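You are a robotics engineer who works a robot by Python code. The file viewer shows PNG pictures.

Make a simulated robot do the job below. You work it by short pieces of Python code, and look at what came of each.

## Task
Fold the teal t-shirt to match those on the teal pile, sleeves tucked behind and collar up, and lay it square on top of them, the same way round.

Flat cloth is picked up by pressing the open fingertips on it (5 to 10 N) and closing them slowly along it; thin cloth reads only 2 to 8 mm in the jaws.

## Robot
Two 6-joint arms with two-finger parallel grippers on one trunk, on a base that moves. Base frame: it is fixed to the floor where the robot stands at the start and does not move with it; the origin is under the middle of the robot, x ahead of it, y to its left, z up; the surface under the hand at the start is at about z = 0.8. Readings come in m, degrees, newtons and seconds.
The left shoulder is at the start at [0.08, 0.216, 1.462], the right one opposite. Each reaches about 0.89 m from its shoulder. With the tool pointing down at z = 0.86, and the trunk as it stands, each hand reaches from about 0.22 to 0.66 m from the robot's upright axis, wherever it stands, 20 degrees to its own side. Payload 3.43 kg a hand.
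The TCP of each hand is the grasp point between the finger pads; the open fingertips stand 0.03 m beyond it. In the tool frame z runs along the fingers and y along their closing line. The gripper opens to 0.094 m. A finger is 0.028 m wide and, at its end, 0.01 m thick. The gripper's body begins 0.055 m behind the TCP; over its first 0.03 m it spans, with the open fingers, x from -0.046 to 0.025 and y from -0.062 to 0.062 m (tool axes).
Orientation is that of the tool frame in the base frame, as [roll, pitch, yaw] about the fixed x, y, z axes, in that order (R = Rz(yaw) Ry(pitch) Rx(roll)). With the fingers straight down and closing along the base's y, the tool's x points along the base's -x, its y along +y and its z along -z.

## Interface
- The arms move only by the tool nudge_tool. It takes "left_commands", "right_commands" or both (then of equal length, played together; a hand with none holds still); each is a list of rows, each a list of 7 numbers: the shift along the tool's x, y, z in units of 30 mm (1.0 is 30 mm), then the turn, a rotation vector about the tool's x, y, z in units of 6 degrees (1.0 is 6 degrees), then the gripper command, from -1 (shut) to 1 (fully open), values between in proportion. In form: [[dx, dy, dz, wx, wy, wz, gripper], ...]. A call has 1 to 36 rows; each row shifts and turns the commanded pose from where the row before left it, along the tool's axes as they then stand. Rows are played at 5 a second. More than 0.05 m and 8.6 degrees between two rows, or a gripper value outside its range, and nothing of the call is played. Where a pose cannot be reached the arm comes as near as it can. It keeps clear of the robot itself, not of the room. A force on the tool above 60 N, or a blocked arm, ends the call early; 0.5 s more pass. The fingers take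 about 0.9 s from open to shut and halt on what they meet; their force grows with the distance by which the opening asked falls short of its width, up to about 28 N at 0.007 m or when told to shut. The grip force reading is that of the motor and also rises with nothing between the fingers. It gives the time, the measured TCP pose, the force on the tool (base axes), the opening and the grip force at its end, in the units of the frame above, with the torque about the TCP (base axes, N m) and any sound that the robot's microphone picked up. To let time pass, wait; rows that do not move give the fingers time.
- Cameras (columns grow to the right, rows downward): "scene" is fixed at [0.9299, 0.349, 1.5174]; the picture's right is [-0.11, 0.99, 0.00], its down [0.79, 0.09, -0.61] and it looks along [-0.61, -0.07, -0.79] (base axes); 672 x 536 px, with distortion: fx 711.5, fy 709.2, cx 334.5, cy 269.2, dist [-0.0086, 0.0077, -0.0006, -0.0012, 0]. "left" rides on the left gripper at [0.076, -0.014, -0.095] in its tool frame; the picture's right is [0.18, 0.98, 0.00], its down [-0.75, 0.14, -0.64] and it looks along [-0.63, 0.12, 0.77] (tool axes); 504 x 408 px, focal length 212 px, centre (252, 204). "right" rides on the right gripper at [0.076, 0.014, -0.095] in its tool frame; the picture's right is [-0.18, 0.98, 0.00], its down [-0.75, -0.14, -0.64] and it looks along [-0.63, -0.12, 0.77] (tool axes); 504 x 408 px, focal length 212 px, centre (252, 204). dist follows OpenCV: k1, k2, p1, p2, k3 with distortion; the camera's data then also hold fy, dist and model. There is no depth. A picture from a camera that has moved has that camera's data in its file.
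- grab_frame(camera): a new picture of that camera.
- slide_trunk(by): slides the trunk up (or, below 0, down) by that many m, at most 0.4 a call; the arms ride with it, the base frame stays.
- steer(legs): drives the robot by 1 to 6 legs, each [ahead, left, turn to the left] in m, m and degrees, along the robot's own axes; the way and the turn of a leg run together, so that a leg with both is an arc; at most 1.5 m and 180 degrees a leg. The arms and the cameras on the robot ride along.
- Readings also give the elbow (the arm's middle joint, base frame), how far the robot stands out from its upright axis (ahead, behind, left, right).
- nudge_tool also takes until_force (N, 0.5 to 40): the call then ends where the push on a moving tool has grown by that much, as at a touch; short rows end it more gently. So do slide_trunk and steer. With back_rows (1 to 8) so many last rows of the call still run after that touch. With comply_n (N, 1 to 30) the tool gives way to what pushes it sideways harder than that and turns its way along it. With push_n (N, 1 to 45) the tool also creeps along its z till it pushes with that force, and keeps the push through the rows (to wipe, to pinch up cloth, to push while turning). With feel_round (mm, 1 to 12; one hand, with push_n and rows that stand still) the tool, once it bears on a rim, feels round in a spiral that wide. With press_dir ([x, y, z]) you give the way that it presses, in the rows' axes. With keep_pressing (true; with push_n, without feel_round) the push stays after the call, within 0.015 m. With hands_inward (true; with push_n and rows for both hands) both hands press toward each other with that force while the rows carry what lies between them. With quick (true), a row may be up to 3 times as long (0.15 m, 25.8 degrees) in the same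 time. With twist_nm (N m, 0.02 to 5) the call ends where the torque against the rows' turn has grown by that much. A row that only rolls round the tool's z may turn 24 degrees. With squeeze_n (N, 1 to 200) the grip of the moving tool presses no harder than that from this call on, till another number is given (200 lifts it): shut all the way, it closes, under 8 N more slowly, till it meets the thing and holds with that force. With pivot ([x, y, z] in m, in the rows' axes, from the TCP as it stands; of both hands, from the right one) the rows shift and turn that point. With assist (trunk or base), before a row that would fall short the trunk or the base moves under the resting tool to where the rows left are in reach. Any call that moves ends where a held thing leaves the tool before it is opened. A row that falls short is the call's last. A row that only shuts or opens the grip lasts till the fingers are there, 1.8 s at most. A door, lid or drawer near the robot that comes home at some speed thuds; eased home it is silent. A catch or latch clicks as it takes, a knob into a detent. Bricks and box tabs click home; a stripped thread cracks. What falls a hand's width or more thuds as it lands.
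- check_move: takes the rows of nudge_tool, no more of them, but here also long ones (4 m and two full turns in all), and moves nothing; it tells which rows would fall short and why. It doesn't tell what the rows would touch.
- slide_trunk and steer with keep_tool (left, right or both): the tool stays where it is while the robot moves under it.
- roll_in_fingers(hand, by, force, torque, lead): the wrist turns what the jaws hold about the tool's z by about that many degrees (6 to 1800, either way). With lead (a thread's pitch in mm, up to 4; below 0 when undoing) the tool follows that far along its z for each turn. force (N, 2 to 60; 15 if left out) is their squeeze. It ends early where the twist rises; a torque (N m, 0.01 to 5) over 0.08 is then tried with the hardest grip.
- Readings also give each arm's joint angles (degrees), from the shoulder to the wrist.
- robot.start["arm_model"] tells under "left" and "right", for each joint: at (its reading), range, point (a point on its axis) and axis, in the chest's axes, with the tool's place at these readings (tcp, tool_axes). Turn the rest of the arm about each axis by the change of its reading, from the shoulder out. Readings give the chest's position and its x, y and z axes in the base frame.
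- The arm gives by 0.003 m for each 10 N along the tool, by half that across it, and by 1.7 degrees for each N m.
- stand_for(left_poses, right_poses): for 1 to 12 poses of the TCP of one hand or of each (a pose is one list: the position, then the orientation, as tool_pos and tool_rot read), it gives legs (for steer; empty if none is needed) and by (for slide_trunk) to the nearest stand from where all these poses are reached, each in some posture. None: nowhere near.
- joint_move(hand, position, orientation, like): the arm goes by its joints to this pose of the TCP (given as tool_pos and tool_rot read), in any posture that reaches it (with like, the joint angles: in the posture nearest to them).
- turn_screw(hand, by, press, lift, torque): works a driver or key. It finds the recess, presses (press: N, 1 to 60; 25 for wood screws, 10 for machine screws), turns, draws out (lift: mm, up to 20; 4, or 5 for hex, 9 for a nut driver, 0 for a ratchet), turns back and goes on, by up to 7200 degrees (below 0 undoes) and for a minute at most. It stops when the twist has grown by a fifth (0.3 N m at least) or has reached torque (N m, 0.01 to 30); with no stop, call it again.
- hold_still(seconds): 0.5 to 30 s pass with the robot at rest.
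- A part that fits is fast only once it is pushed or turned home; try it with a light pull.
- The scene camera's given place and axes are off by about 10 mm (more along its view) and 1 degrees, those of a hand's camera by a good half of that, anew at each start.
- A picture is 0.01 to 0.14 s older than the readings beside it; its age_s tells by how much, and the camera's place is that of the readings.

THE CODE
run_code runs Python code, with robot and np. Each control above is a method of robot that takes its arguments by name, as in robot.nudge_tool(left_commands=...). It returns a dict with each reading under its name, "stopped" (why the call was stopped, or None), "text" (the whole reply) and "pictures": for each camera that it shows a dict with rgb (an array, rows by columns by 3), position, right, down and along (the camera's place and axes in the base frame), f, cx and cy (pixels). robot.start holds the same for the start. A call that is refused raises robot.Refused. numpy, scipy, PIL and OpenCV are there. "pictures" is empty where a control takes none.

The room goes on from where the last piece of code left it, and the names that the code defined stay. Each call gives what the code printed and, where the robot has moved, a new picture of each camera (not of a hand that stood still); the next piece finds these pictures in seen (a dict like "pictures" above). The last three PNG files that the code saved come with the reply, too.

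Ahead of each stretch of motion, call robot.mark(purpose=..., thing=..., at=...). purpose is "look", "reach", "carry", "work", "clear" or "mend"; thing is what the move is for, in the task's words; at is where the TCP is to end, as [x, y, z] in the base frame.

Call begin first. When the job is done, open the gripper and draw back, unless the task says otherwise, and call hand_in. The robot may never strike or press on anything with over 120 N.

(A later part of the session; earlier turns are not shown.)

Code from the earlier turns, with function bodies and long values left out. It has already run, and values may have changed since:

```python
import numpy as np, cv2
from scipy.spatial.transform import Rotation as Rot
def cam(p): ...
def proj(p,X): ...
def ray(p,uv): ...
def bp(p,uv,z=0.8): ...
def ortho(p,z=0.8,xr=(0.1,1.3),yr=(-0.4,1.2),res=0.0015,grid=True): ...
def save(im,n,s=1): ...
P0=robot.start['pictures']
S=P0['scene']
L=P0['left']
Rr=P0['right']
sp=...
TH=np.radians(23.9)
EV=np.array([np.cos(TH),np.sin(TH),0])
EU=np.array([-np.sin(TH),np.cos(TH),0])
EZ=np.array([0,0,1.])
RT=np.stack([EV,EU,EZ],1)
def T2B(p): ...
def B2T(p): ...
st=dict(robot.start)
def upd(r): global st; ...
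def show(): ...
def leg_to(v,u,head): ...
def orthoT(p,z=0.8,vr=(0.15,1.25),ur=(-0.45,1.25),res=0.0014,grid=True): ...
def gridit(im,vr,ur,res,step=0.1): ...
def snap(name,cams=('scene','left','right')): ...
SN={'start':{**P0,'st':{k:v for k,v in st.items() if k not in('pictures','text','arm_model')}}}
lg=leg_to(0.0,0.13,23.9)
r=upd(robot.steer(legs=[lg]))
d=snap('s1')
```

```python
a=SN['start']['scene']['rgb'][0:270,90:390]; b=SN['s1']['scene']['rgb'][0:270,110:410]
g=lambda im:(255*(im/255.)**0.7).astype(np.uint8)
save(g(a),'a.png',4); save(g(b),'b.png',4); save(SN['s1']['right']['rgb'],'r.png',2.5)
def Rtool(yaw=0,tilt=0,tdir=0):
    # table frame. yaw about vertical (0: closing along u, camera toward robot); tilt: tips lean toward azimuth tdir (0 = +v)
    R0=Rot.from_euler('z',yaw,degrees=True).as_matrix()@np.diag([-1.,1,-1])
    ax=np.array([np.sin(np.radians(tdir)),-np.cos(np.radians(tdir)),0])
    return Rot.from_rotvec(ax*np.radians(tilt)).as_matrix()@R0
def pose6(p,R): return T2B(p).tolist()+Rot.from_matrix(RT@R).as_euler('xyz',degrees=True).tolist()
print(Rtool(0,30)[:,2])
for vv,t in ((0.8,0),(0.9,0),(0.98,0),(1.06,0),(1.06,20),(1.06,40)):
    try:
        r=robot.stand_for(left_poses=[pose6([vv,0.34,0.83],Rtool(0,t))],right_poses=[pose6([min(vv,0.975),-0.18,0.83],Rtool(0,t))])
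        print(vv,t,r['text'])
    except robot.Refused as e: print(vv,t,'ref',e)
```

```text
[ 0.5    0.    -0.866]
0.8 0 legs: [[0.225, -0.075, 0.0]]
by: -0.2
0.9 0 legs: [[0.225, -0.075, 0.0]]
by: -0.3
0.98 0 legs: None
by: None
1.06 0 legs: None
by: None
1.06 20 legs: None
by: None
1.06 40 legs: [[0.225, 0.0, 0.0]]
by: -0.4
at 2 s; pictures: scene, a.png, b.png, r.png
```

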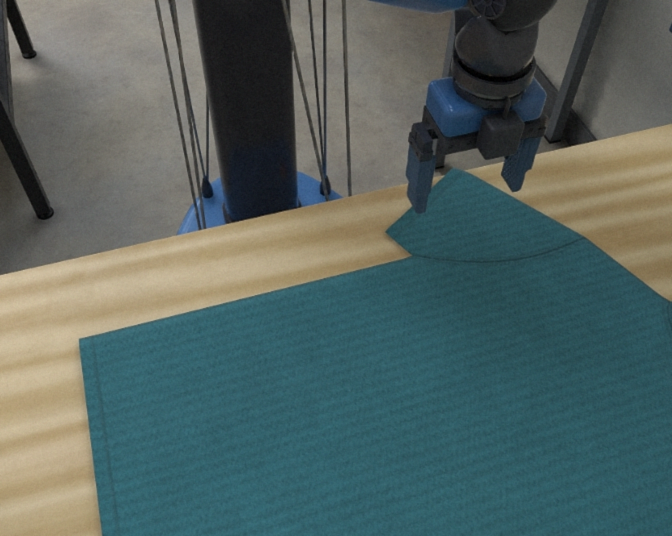

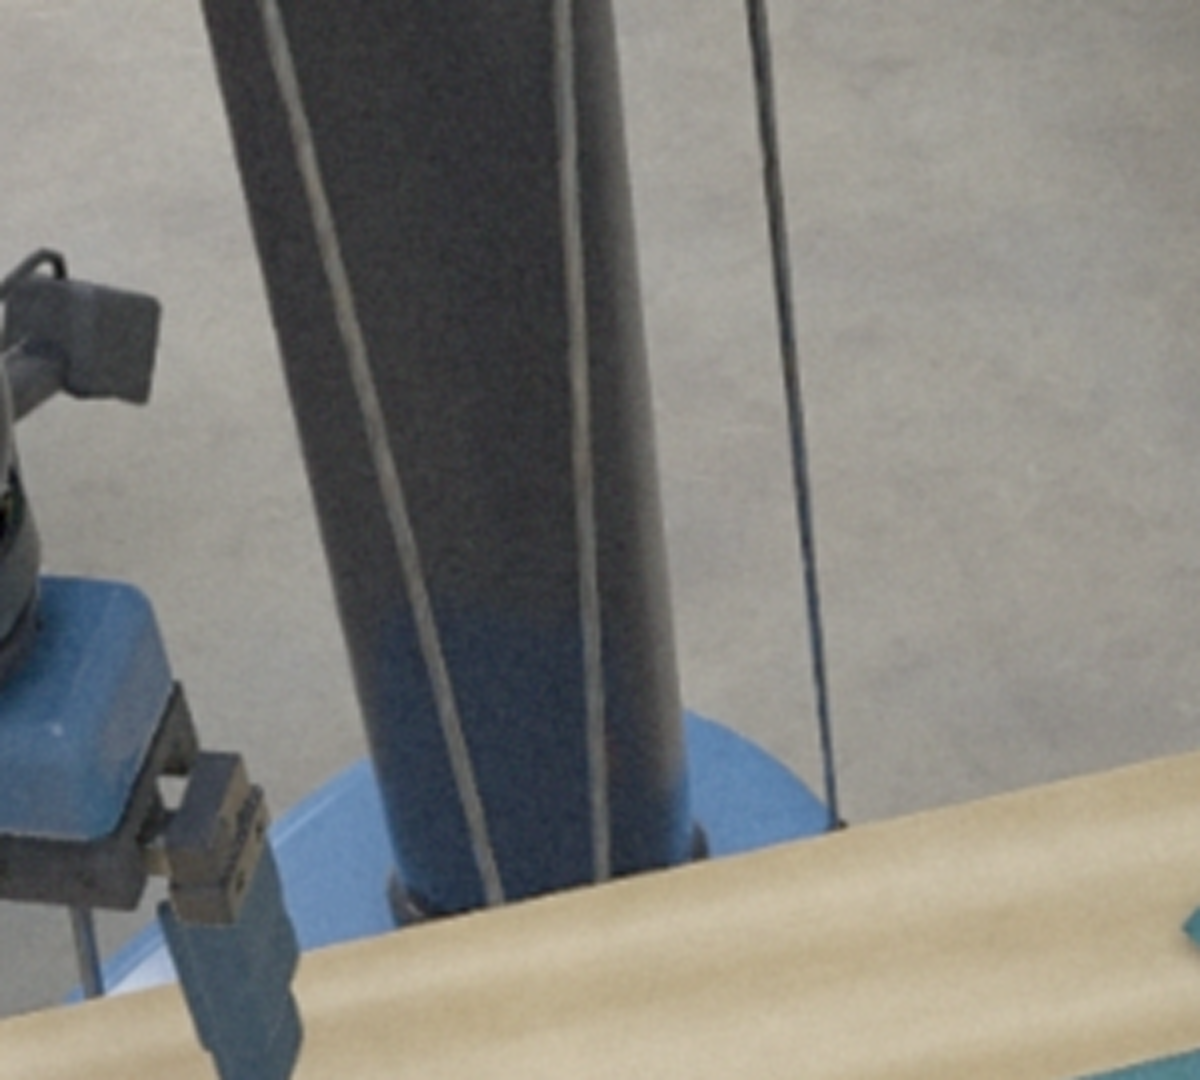

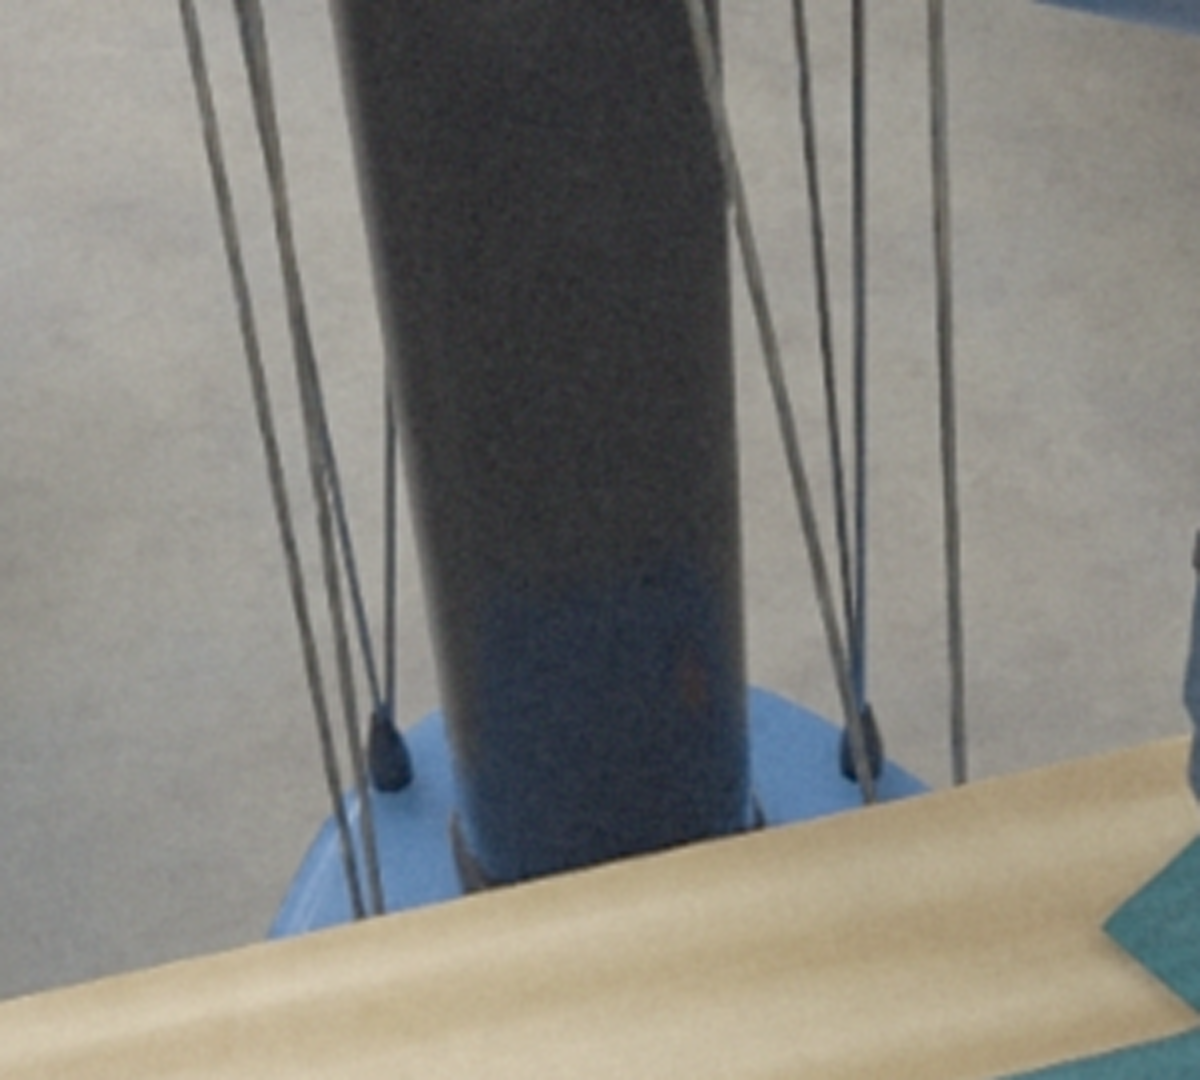

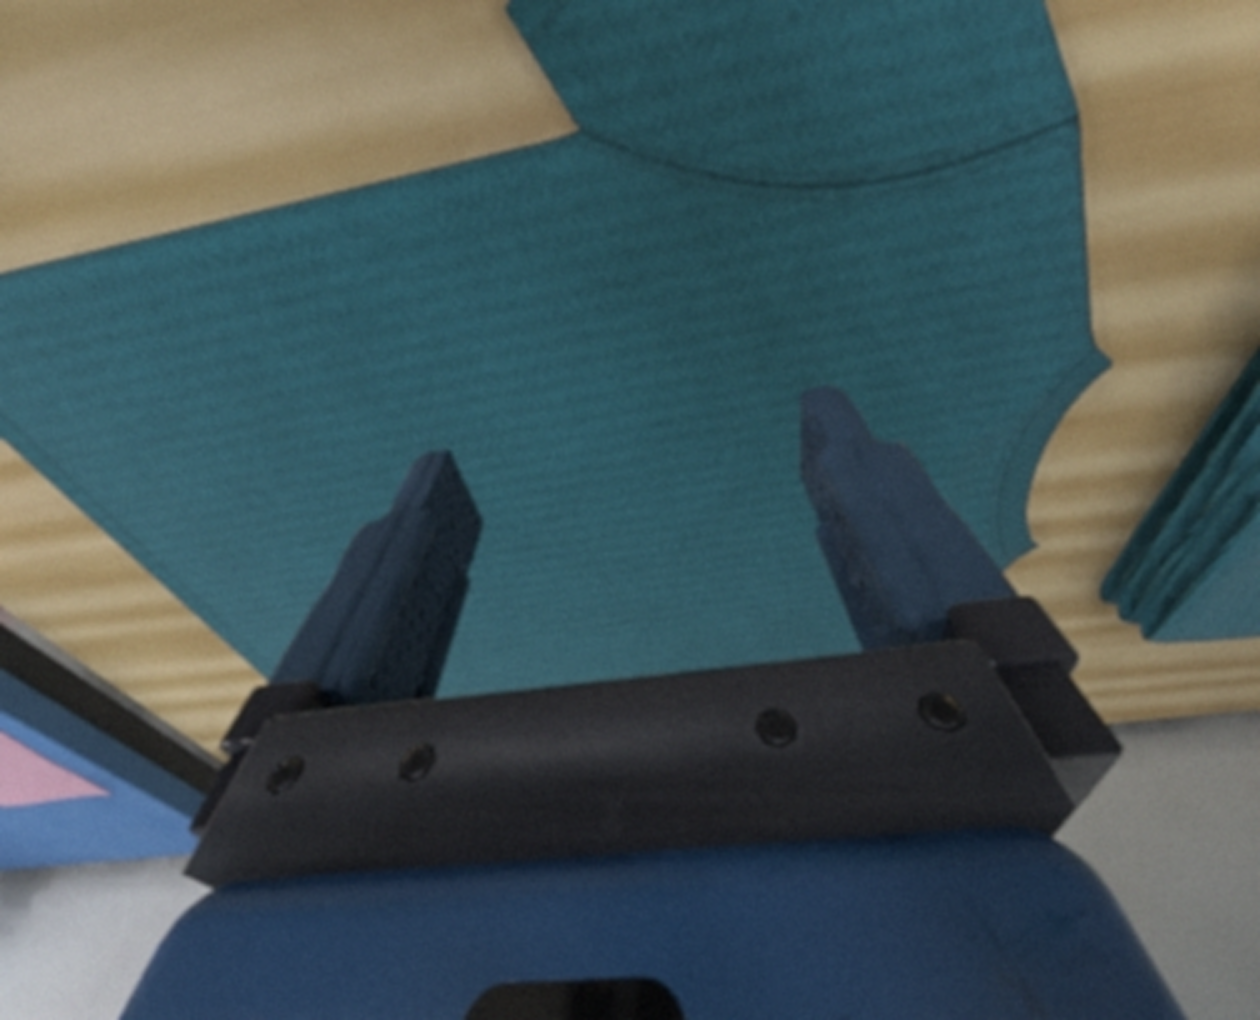

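```python
def plane_in_robot(name,off,pts):
    p=SN[name]['scene']; s=SN[name]['st']
    uv=(np.array(pts)+.5)/4-.5+off
    t,r=ray(p,uv); n=np.cross(r[0],r[1]); n/=np.linalg.norm(n)
    A=np.array(s['chest axes']); c=np.array(s['chest position']); c=c*[1,1,0]
    n2=A@n; t2=A@(t-c); return n2,n2@t2
def line(pa,pb):
    out=[]
    for z in (0.2,0.5,0.8,1.0):
        M=np.array([pa[0][:2],pb[0][:2]]); rhs=np.array([pa[1]-pa[0][2]*z,pb[1]-pb[0][2]*z]); out.append(np.linalg.solve(M,rhs).round(3).tolist())
    return out
o0=np.array([90,0]);o1=np.array([110,0])
print('A-e',line(plane_in_robot('start',o0,[(270,0),(497,905)]),plane_in_robot('s1',o1,[(692,0),(870,800)])))
print('B-h',line(plane_in_robot('start',o0,[(563,0),(602,880)]),plane_in_robot('s1',o1,[(935,0),(960,783)])))
print('C-g',line(plane_in_robot('start',o0,[(757,0),(835,820)]),plane_in_robot('s1',o1,[(858,0),(860,710)])))
print('col',line(plane_in_robot('start',o0,[(407,0),(545,850)]),plane_in_robot('s1',o1,[(525,0),(605,850)])))
def tri(obs):
    A=np.zeros((3,3));b=np.zeros(3);L=[]
    for p,uv in obs:
        t,r=ray(p,[uv]);r=r[0];M=np.eye(3)-np.outer(r,r);A+=M;b+=M@t;L.append((M,t))
    X=np.linalg.solve(A,b); return B2T(X),[round(float(np.linalg.norm(M@(X-t))),4) for M,t in L]
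q=lambda x,y,s=2.5:((x+.5)/s-.5,(y+.5)/s-.5)
L0=SN['start']['left'];R1=SN['s1']['right'];L1=SN['s1']['left'];R0=SN['start']['right']
print('pile far top corner',tri([(L0,q(1031,634)),(R1,q(1147,639))]))
print('pile far bot corner',tri([(L0,q(997,595)),(R1,q(1103,598))]))
print('shoulder',tri([(L0,q(853,150)),(R1,q(1079,117)),(L1,q(289,439))]))
print('pit',tri([(L0,q(386,190)),(R1,q(579,129))]))
print('neckN',tri([(L0,q(948,373)),(R1,q(1113,364))]))
print('pile shoulder top',tri([(L0,q(1240,202)),(L1,q(488,565))]))
print('pile shoulder bot',tri([(L0,q(1153,202)),(L1,q(506,535))]))
for n,p,uv in (('neckbot',L1,q(604,500)),('necktop',L1,q(590,525)),('shtop',L1,q(488,565)),('shmid',L1,q(486,547)),('shbot',L1,q(506,535)),('leftedge',L1,q(812,681)),('rightedge',L1,q(476,648))):
    print(n,[B2T(bp(p,[uv],z)[0])[:2].round(3).tolist() for z in (0.8,0.82,0.84,0.86)])
```

```text
A-e [[0.24, 0.1], [0.179, 0.065], [0.118, 0.029], [0.077, 0.006]]
B-h [[0.241, 0.087], [0.173, 0.094], [0.106, 0.102], [0.062, 0.107]]
C-g [[-0.165, 0.142], [-0.146, 0.139], [-0.127, 0.136], [-0.114, 0.133]]
col [[-0.13, -0.024], [-0.126, -0.02], [-0.123, -0.015], [-0.121, -0.012]]
pile far top corner (array([0.8714, 0.5646, 0.8567]), [0.003, 0.003])
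pile far bot corner (array([0.8739, 0.5615, 0.8142]), [0.0026, 0.0026])
shoulder (array([0.5303, 0.4418, 0.7979]), [0.0026, 0.0009, 0.0023])
pit (array([0.4916, 0.2128, 0.8022]), [0.0003, 0.0003])
neckN (array([0.6568, 0.4954, 0.8093]), [0.0017, 0.0017])
pile shoulder top (array([0.5777, 0.587 , 0.8467]), [0.0005, 0.0005])
pile shoulder bot (array([0.5886, 0.5905, 0.7997]), [0.0032, 0.0032])
neckbot [[0.543, 0.662], [0.527, 0.66], [0.511, 0.658], [0.495, 0.657]]
necktop [[0.57, 0.655], [0.552, 0.653], [0.534, 0.652], [0.517, 0.651]]
shtop [[0.629, 0.578], [0.607, 0.582], [0.586, 0.586], [0.564, 0.59]]
shmid [[0.608, 0.576], [0.588, 0.58], [0.568, 0.584], [0.548, 0.588]]
shbot [[0.592, 0.592], [0.573, 0.595], [0.554, 0.597], [0.535, 0.6]]
leftedge [[0.739, 0.907], [0.71, 0.889], [0.681, 0.872], [0.652, 0.854]]
rightedge [[0.746, 0.569], [0.717, 0.573], [0.688, 0.577], [0.658, 0.582]]
at 2 s; pictures: none, as the robot has not moved
```

```python
lg=leg_to(0.20,0.105,23.9); print(lg)
robot.mark(purpose='reach',thing='teal t-shirt (step up to the table)',at=T2B([0.57,0.625,1.012]).tolist())
r=upd(robot.steer(legs=[lg])); show()
d=snap('s2')
save(orthoT(d['left'],z=0.85,vr=(0.4,1.0),ur=(0.4,1.0),res=0.0006),'ol.png'); save(orthoT(d['right']),'or.png'); save(d['left']['rgb'],'l.png',2.5)
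```

```text
[0.19382200193830487, -0.027056092257028565, 0.09999999999999697]
left T [0.5664 0.6236 1.0118] z [ 0. -0. -1.] y [-0.  1. -0.] F [0.6, 1.1, 0.2] w 0.094 gf 0.0 q [46.4, 12.8, 0.0, 102.1, 0.0, -115.0, -46.4] elb [0.358 0.403 1.117]
right T [0.7422 0.1983 1.0122] z [ 0.  0. -1.] y [-0.  1.  0.] F [-0.3, -1.8, -0.4] w 0.094 gf 0.1 q [-33.7, 35.5, 0.0, 66.2, 0.0, -101.7, 33.6] elb [0.478 0.021 1.189]
base T [0.1979 0.1026] 24.2 chest [0.1962 0.1044 1.4618] [-0.793, 0.047] out [0.6, 0.36, 0.58, 0.34] t 4.8
at 5 s; pictures: scene, right, left, ol.png, or.png, l.png
```

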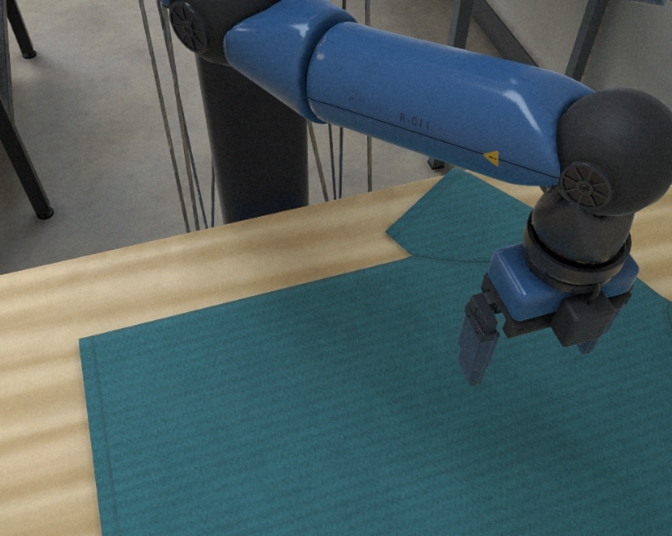

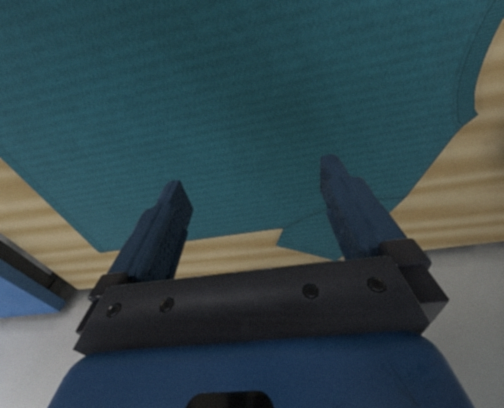

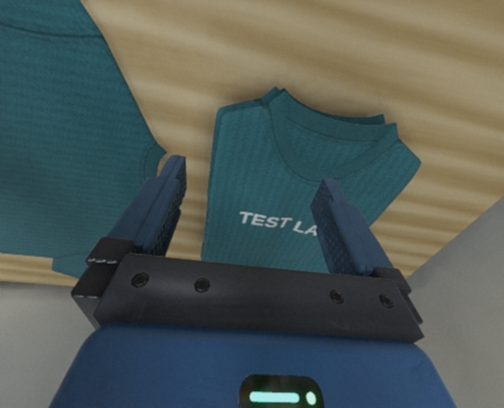

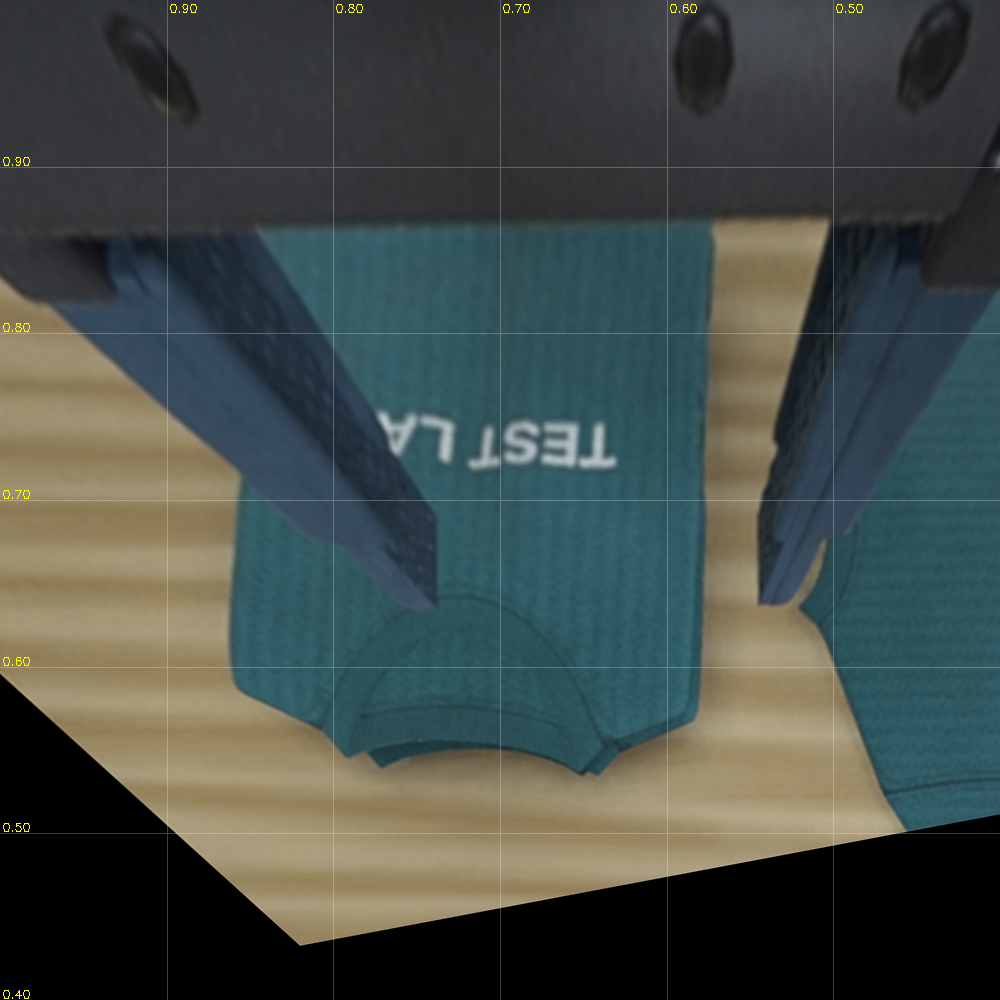

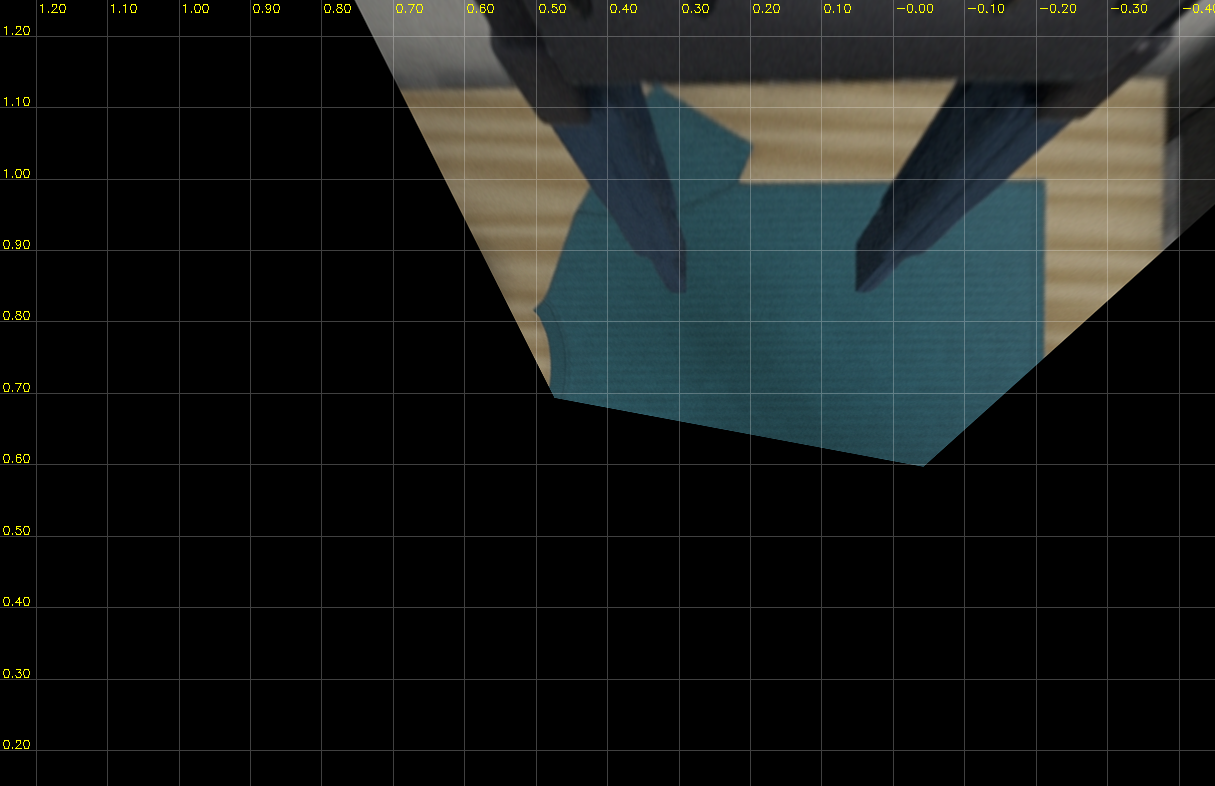

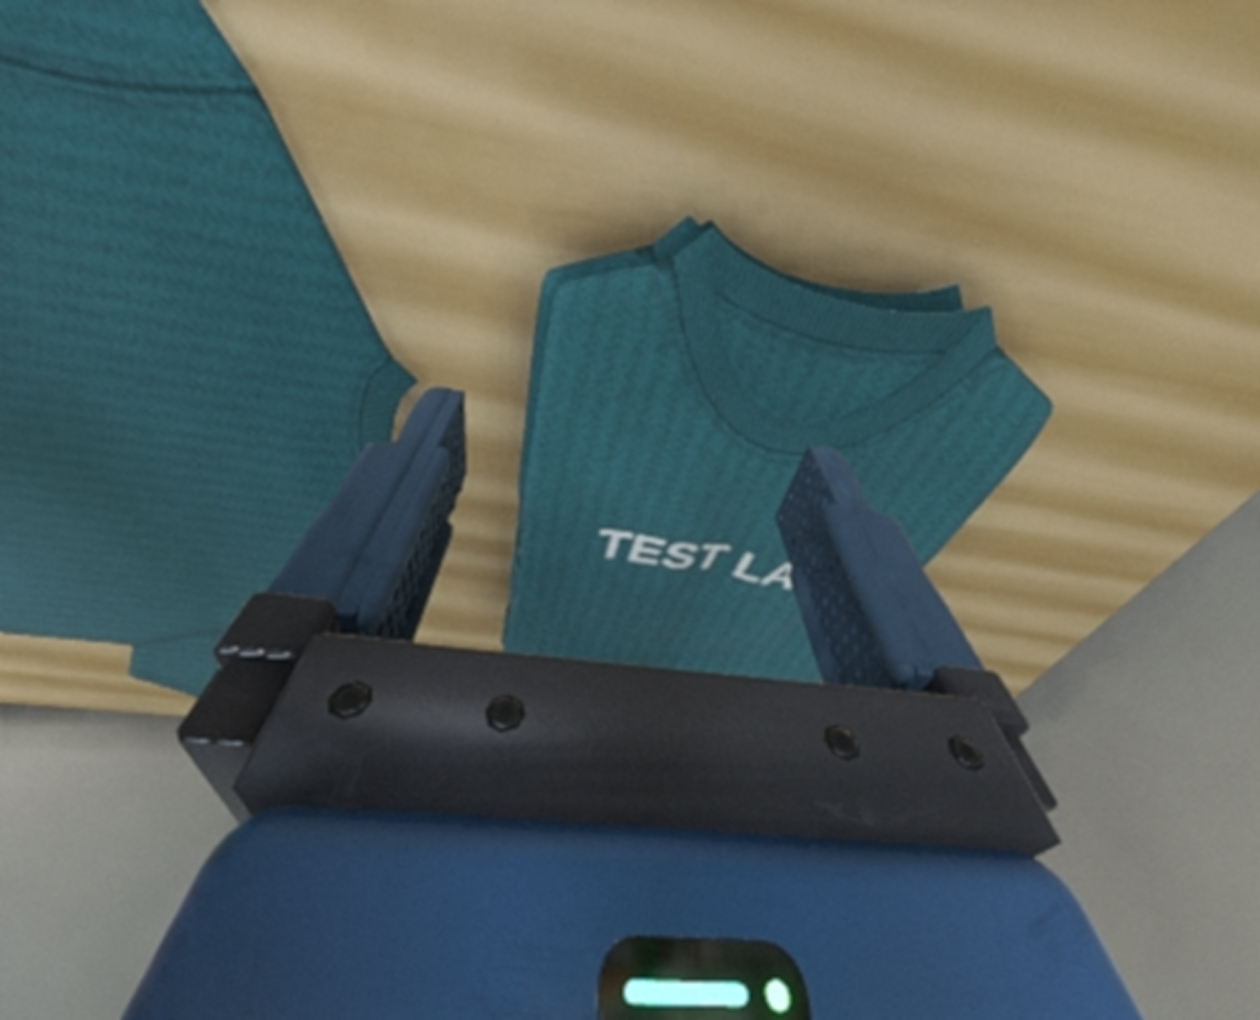

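```python
save(SN['s2']['right']['rgb'],'r.png',2.5); save(SN['s2']['scene']['rgb'],'s.png',2)
save(SN['s1']['scene']['rgb'][100:300,350:620],'s1.png',4)
```

```text
at 5 s; pictures: r.png, s.png, s1.png
```

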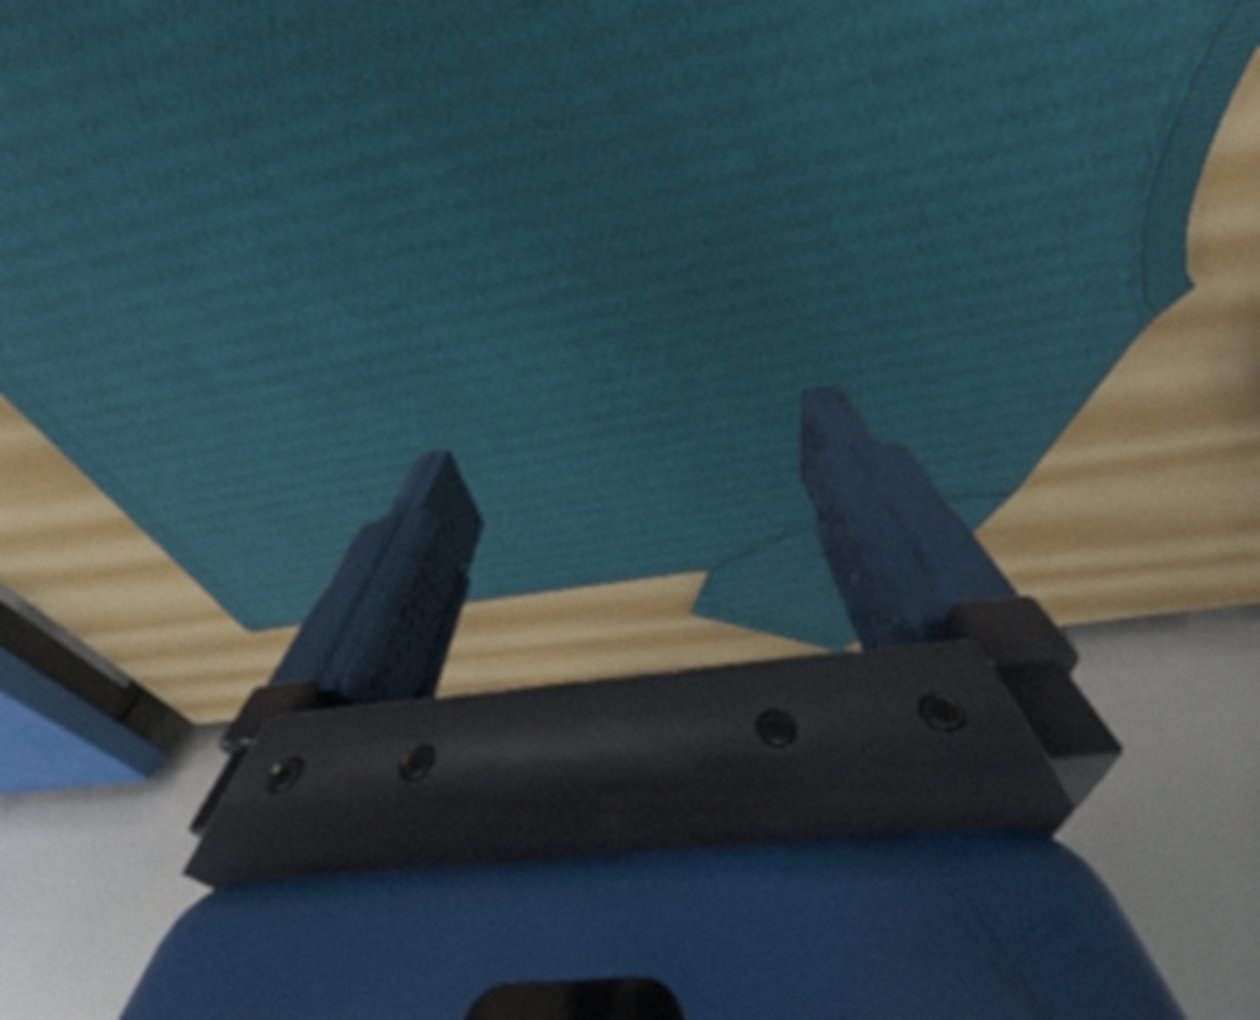

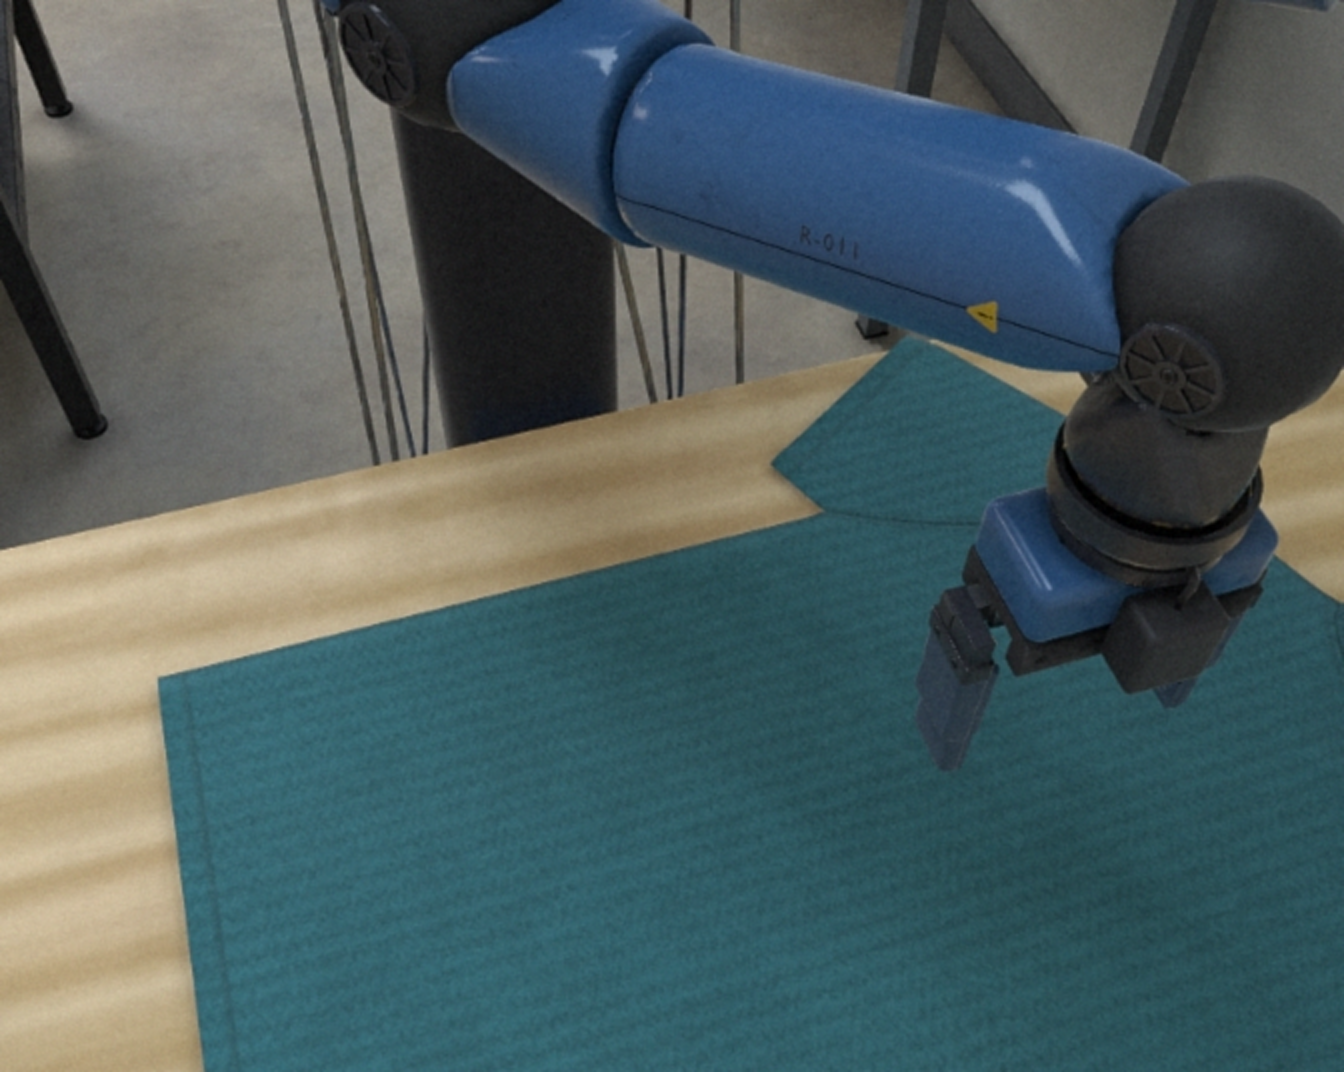

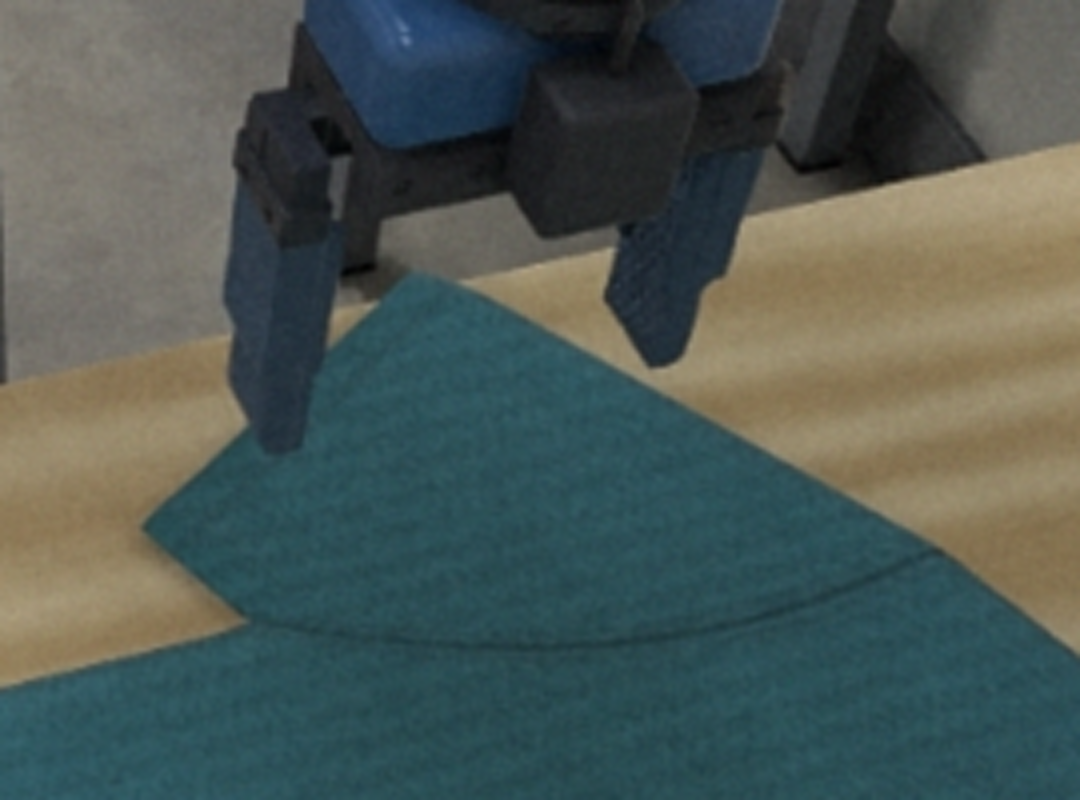

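```python
from scipy.optimize import least_squares
def corr(p,c):
    if c is None: return p
    R=np.array([p['right'],p['down'],p['along']],float)
    R2=Rot.from_rotvec(c[:3]).as_matrix()@R
    o=dict(p); o['right'],o['down'],o['along']=R2; o['position']=np.array(p['position'])+R.T@c[3:6]; return o
OBS={('start','scene',2):{'hemN':(159,678),'pitN':(824,512),'slvLo':(771,464),'shN':(1170,475)},
('start','left',2.5):{'pitN':(386,190),'slvLo':(290,89),'shN':(853,150),'neckN':(948,373),'neckF':(922,546),'Pfar':(1031,634),'PshR':(1240,202)},
('start','right',2.5):{'hemN':(476,264)},
('s1','right',2.5):{'pitN':(579,129),'slvLo':(506,8),'shN':(1079,117),'neckN':(1113,364),'neckF':(1038,546),'Pfar':(1147,639)},
('s1','left',2.5):{'shN':(289,439),'PshR':(488,565),'PneckR':(590,525),'Pcol':(678,645)},
('s2','left',2.5):{'shN':(258,92),'neckN':(418,382),'pitF':(132,646),'slvLoF':(130,675),'PneckR':(711,221),'PshR':(556,287)},
('s2','right',2.5):{'hemF':(251,632),'pitF':(707,571),'slvLoF':(691,613),'neckF':(1196,286),'shF':(1013,495),'slvUpF':(838,652)}}
del OBS[('s1','left',2.5)]['Pcol']
TIPS=[('start','left',-1,q(1001,350,2)),('start','left',1,q(1207,367,2)),('start','right',-1,q(89,536,2)),('start','right',1,q(309,557,2)),
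('s1','right',-1,np.array(q(281,449,4))+[350,100]),('s1','right',1,np.array(q(663,360,4))+[350,100]),('s2','right',-1,q(947,765,2)),('s2','right',1,q(1172,701,2))]
HT=[('left',-1,q(446,392)),('left',1,q(820,451)),('right',-1,q(437,455)),('right',1,q(820,391))]
names=sorted({n for o in OBS.values() for n in o})
def toolpt(s,h,x): return np.array(s[h+'_tool_pos'])+Rot.from_euler('xyz',s[h+'_tool_rot'],degrees=True).apply(x)
x0=[np.zeros(18),[0.802,0.004]]
for n in names:
    k=[k for k in OBS if n in OBS[k]][0]; x0.append(bp(SN[k[0]][k[1]],[q(*OBS[k][n],k[2])],0.85 if n[0]=='P' else 0.8)[0])
x0=np.concatenate(x0)
def unpack(x): return {'scene':x[0:6],'left':x[6:12],'right':x[12:18]},x[18],x[19],{n:x[20+3*i:23+3*i] for i,n in enumerate(names)}
def res(x):
    C,z,tx,X=unpack(x); r=[]
    for k,o in OBS.items():
        p=corr(SN[k[0]][k[1]],C[k[1]])
        for n,uv in o.items(): r+=list((proj(p,X[n])[0]-q(*uv,k[2]))/(0.7 if n[0]!='P' else 1.5))
    for s,h,sg,uv in TIPS: r+=list((proj(corr(SN[s]['scene'],C['scene']),toolpt(SN[s]['st'],h,[0,sg*0.052,0.03]))[0]-uv)/1.5)
    for h,sg,uv in HT: r+=list((proj(corr(SN['start'][h],C[h]),toolpt(SN['start']['st'],h,[tx,sg*0.052,0.03]))[0]-uv)/1.5)
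    for n in names:
        if n[0]!='P': r.append((X[n][2]-z)/0.001)
    r+=list(C['scene']/np.array([.015]*3+[.01,.01,.015]))+list(C['left']/np.array([.008]*3+[.005]*3))+list(C['right']/np.array([.008]*3+[.005]*3))
    r.append((tx-0.004)/0.003)
    return np.array(r)
sol=least_squares(res,x0,x_scale=0.01); CAL,zt,tx,X=unpack(sol.x)
print(np.sqrt(np.mean(sol.fun**2)),np.abs(sol.fun).max(),zt,tx)
for k in CAL: print(k,np.degrees(CAL[k][:3]),CAL[k][3:])
for n in names: print(n,B2T(X[n]))
def C(name,c): return corr(SN[name][c],CAL[c])
save(orthoT(C('start','scene'),z=zt,vr=(0.3,0.9),ur=(-0.3,0.6),res=0.0008),'os.png')
save(orthoT(C('s2','left'),z=0.85,vr=(0.45,0.95),ur=(0.5,0.95),res=0.0005),'ol.png')
save(orthoT(C('start','left'),z=0.85,vr=(0.45,0.95),ur=(0.5,0.95),res=0.0005),'ol0.png')
```

```text
0.7524523175580046 3.2978968375955633 0.8050965640723421 0.01389369051278669
scene [ 0.9423 -1.2625  0.3752] [-0.0089 -0.0133  0.0179]
left [-0.2234 -0.075  -0.4035] [-0.0002 -0.0069 -0.0108]
right [-0.8594 -0.2784 -0.1307] [-0.001  -0.0059 -0.0064]
Pfar [0.8636 0.5701 0.8552]
PneckR [0.5242 0.6518 0.8399]
PshR [0.5628 0.5864 0.8542]
hemF [ 0.975  -0.1908  0.8051]
hemN [ 0.4824 -0.1948  0.8058]
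neckF [0.8007 0.5037 0.805 ]
neckN [0.6489 0.5036 0.8048]
pitF [0.9741 0.2198 0.805 ]
pitN [0.4786 0.2162 0.8045]
shF [0.9369 0.4437 0.8051]
shN [0.516  0.4429 0.8045]
slvLo [0.4332 0.1963 0.8056]
slvLoF [1.0236 0.2005 0.8054]
slvUpF [1.105  0.3307 0.8051]
at 5 s; pictures: os.png, ol.png, ol0.png
```

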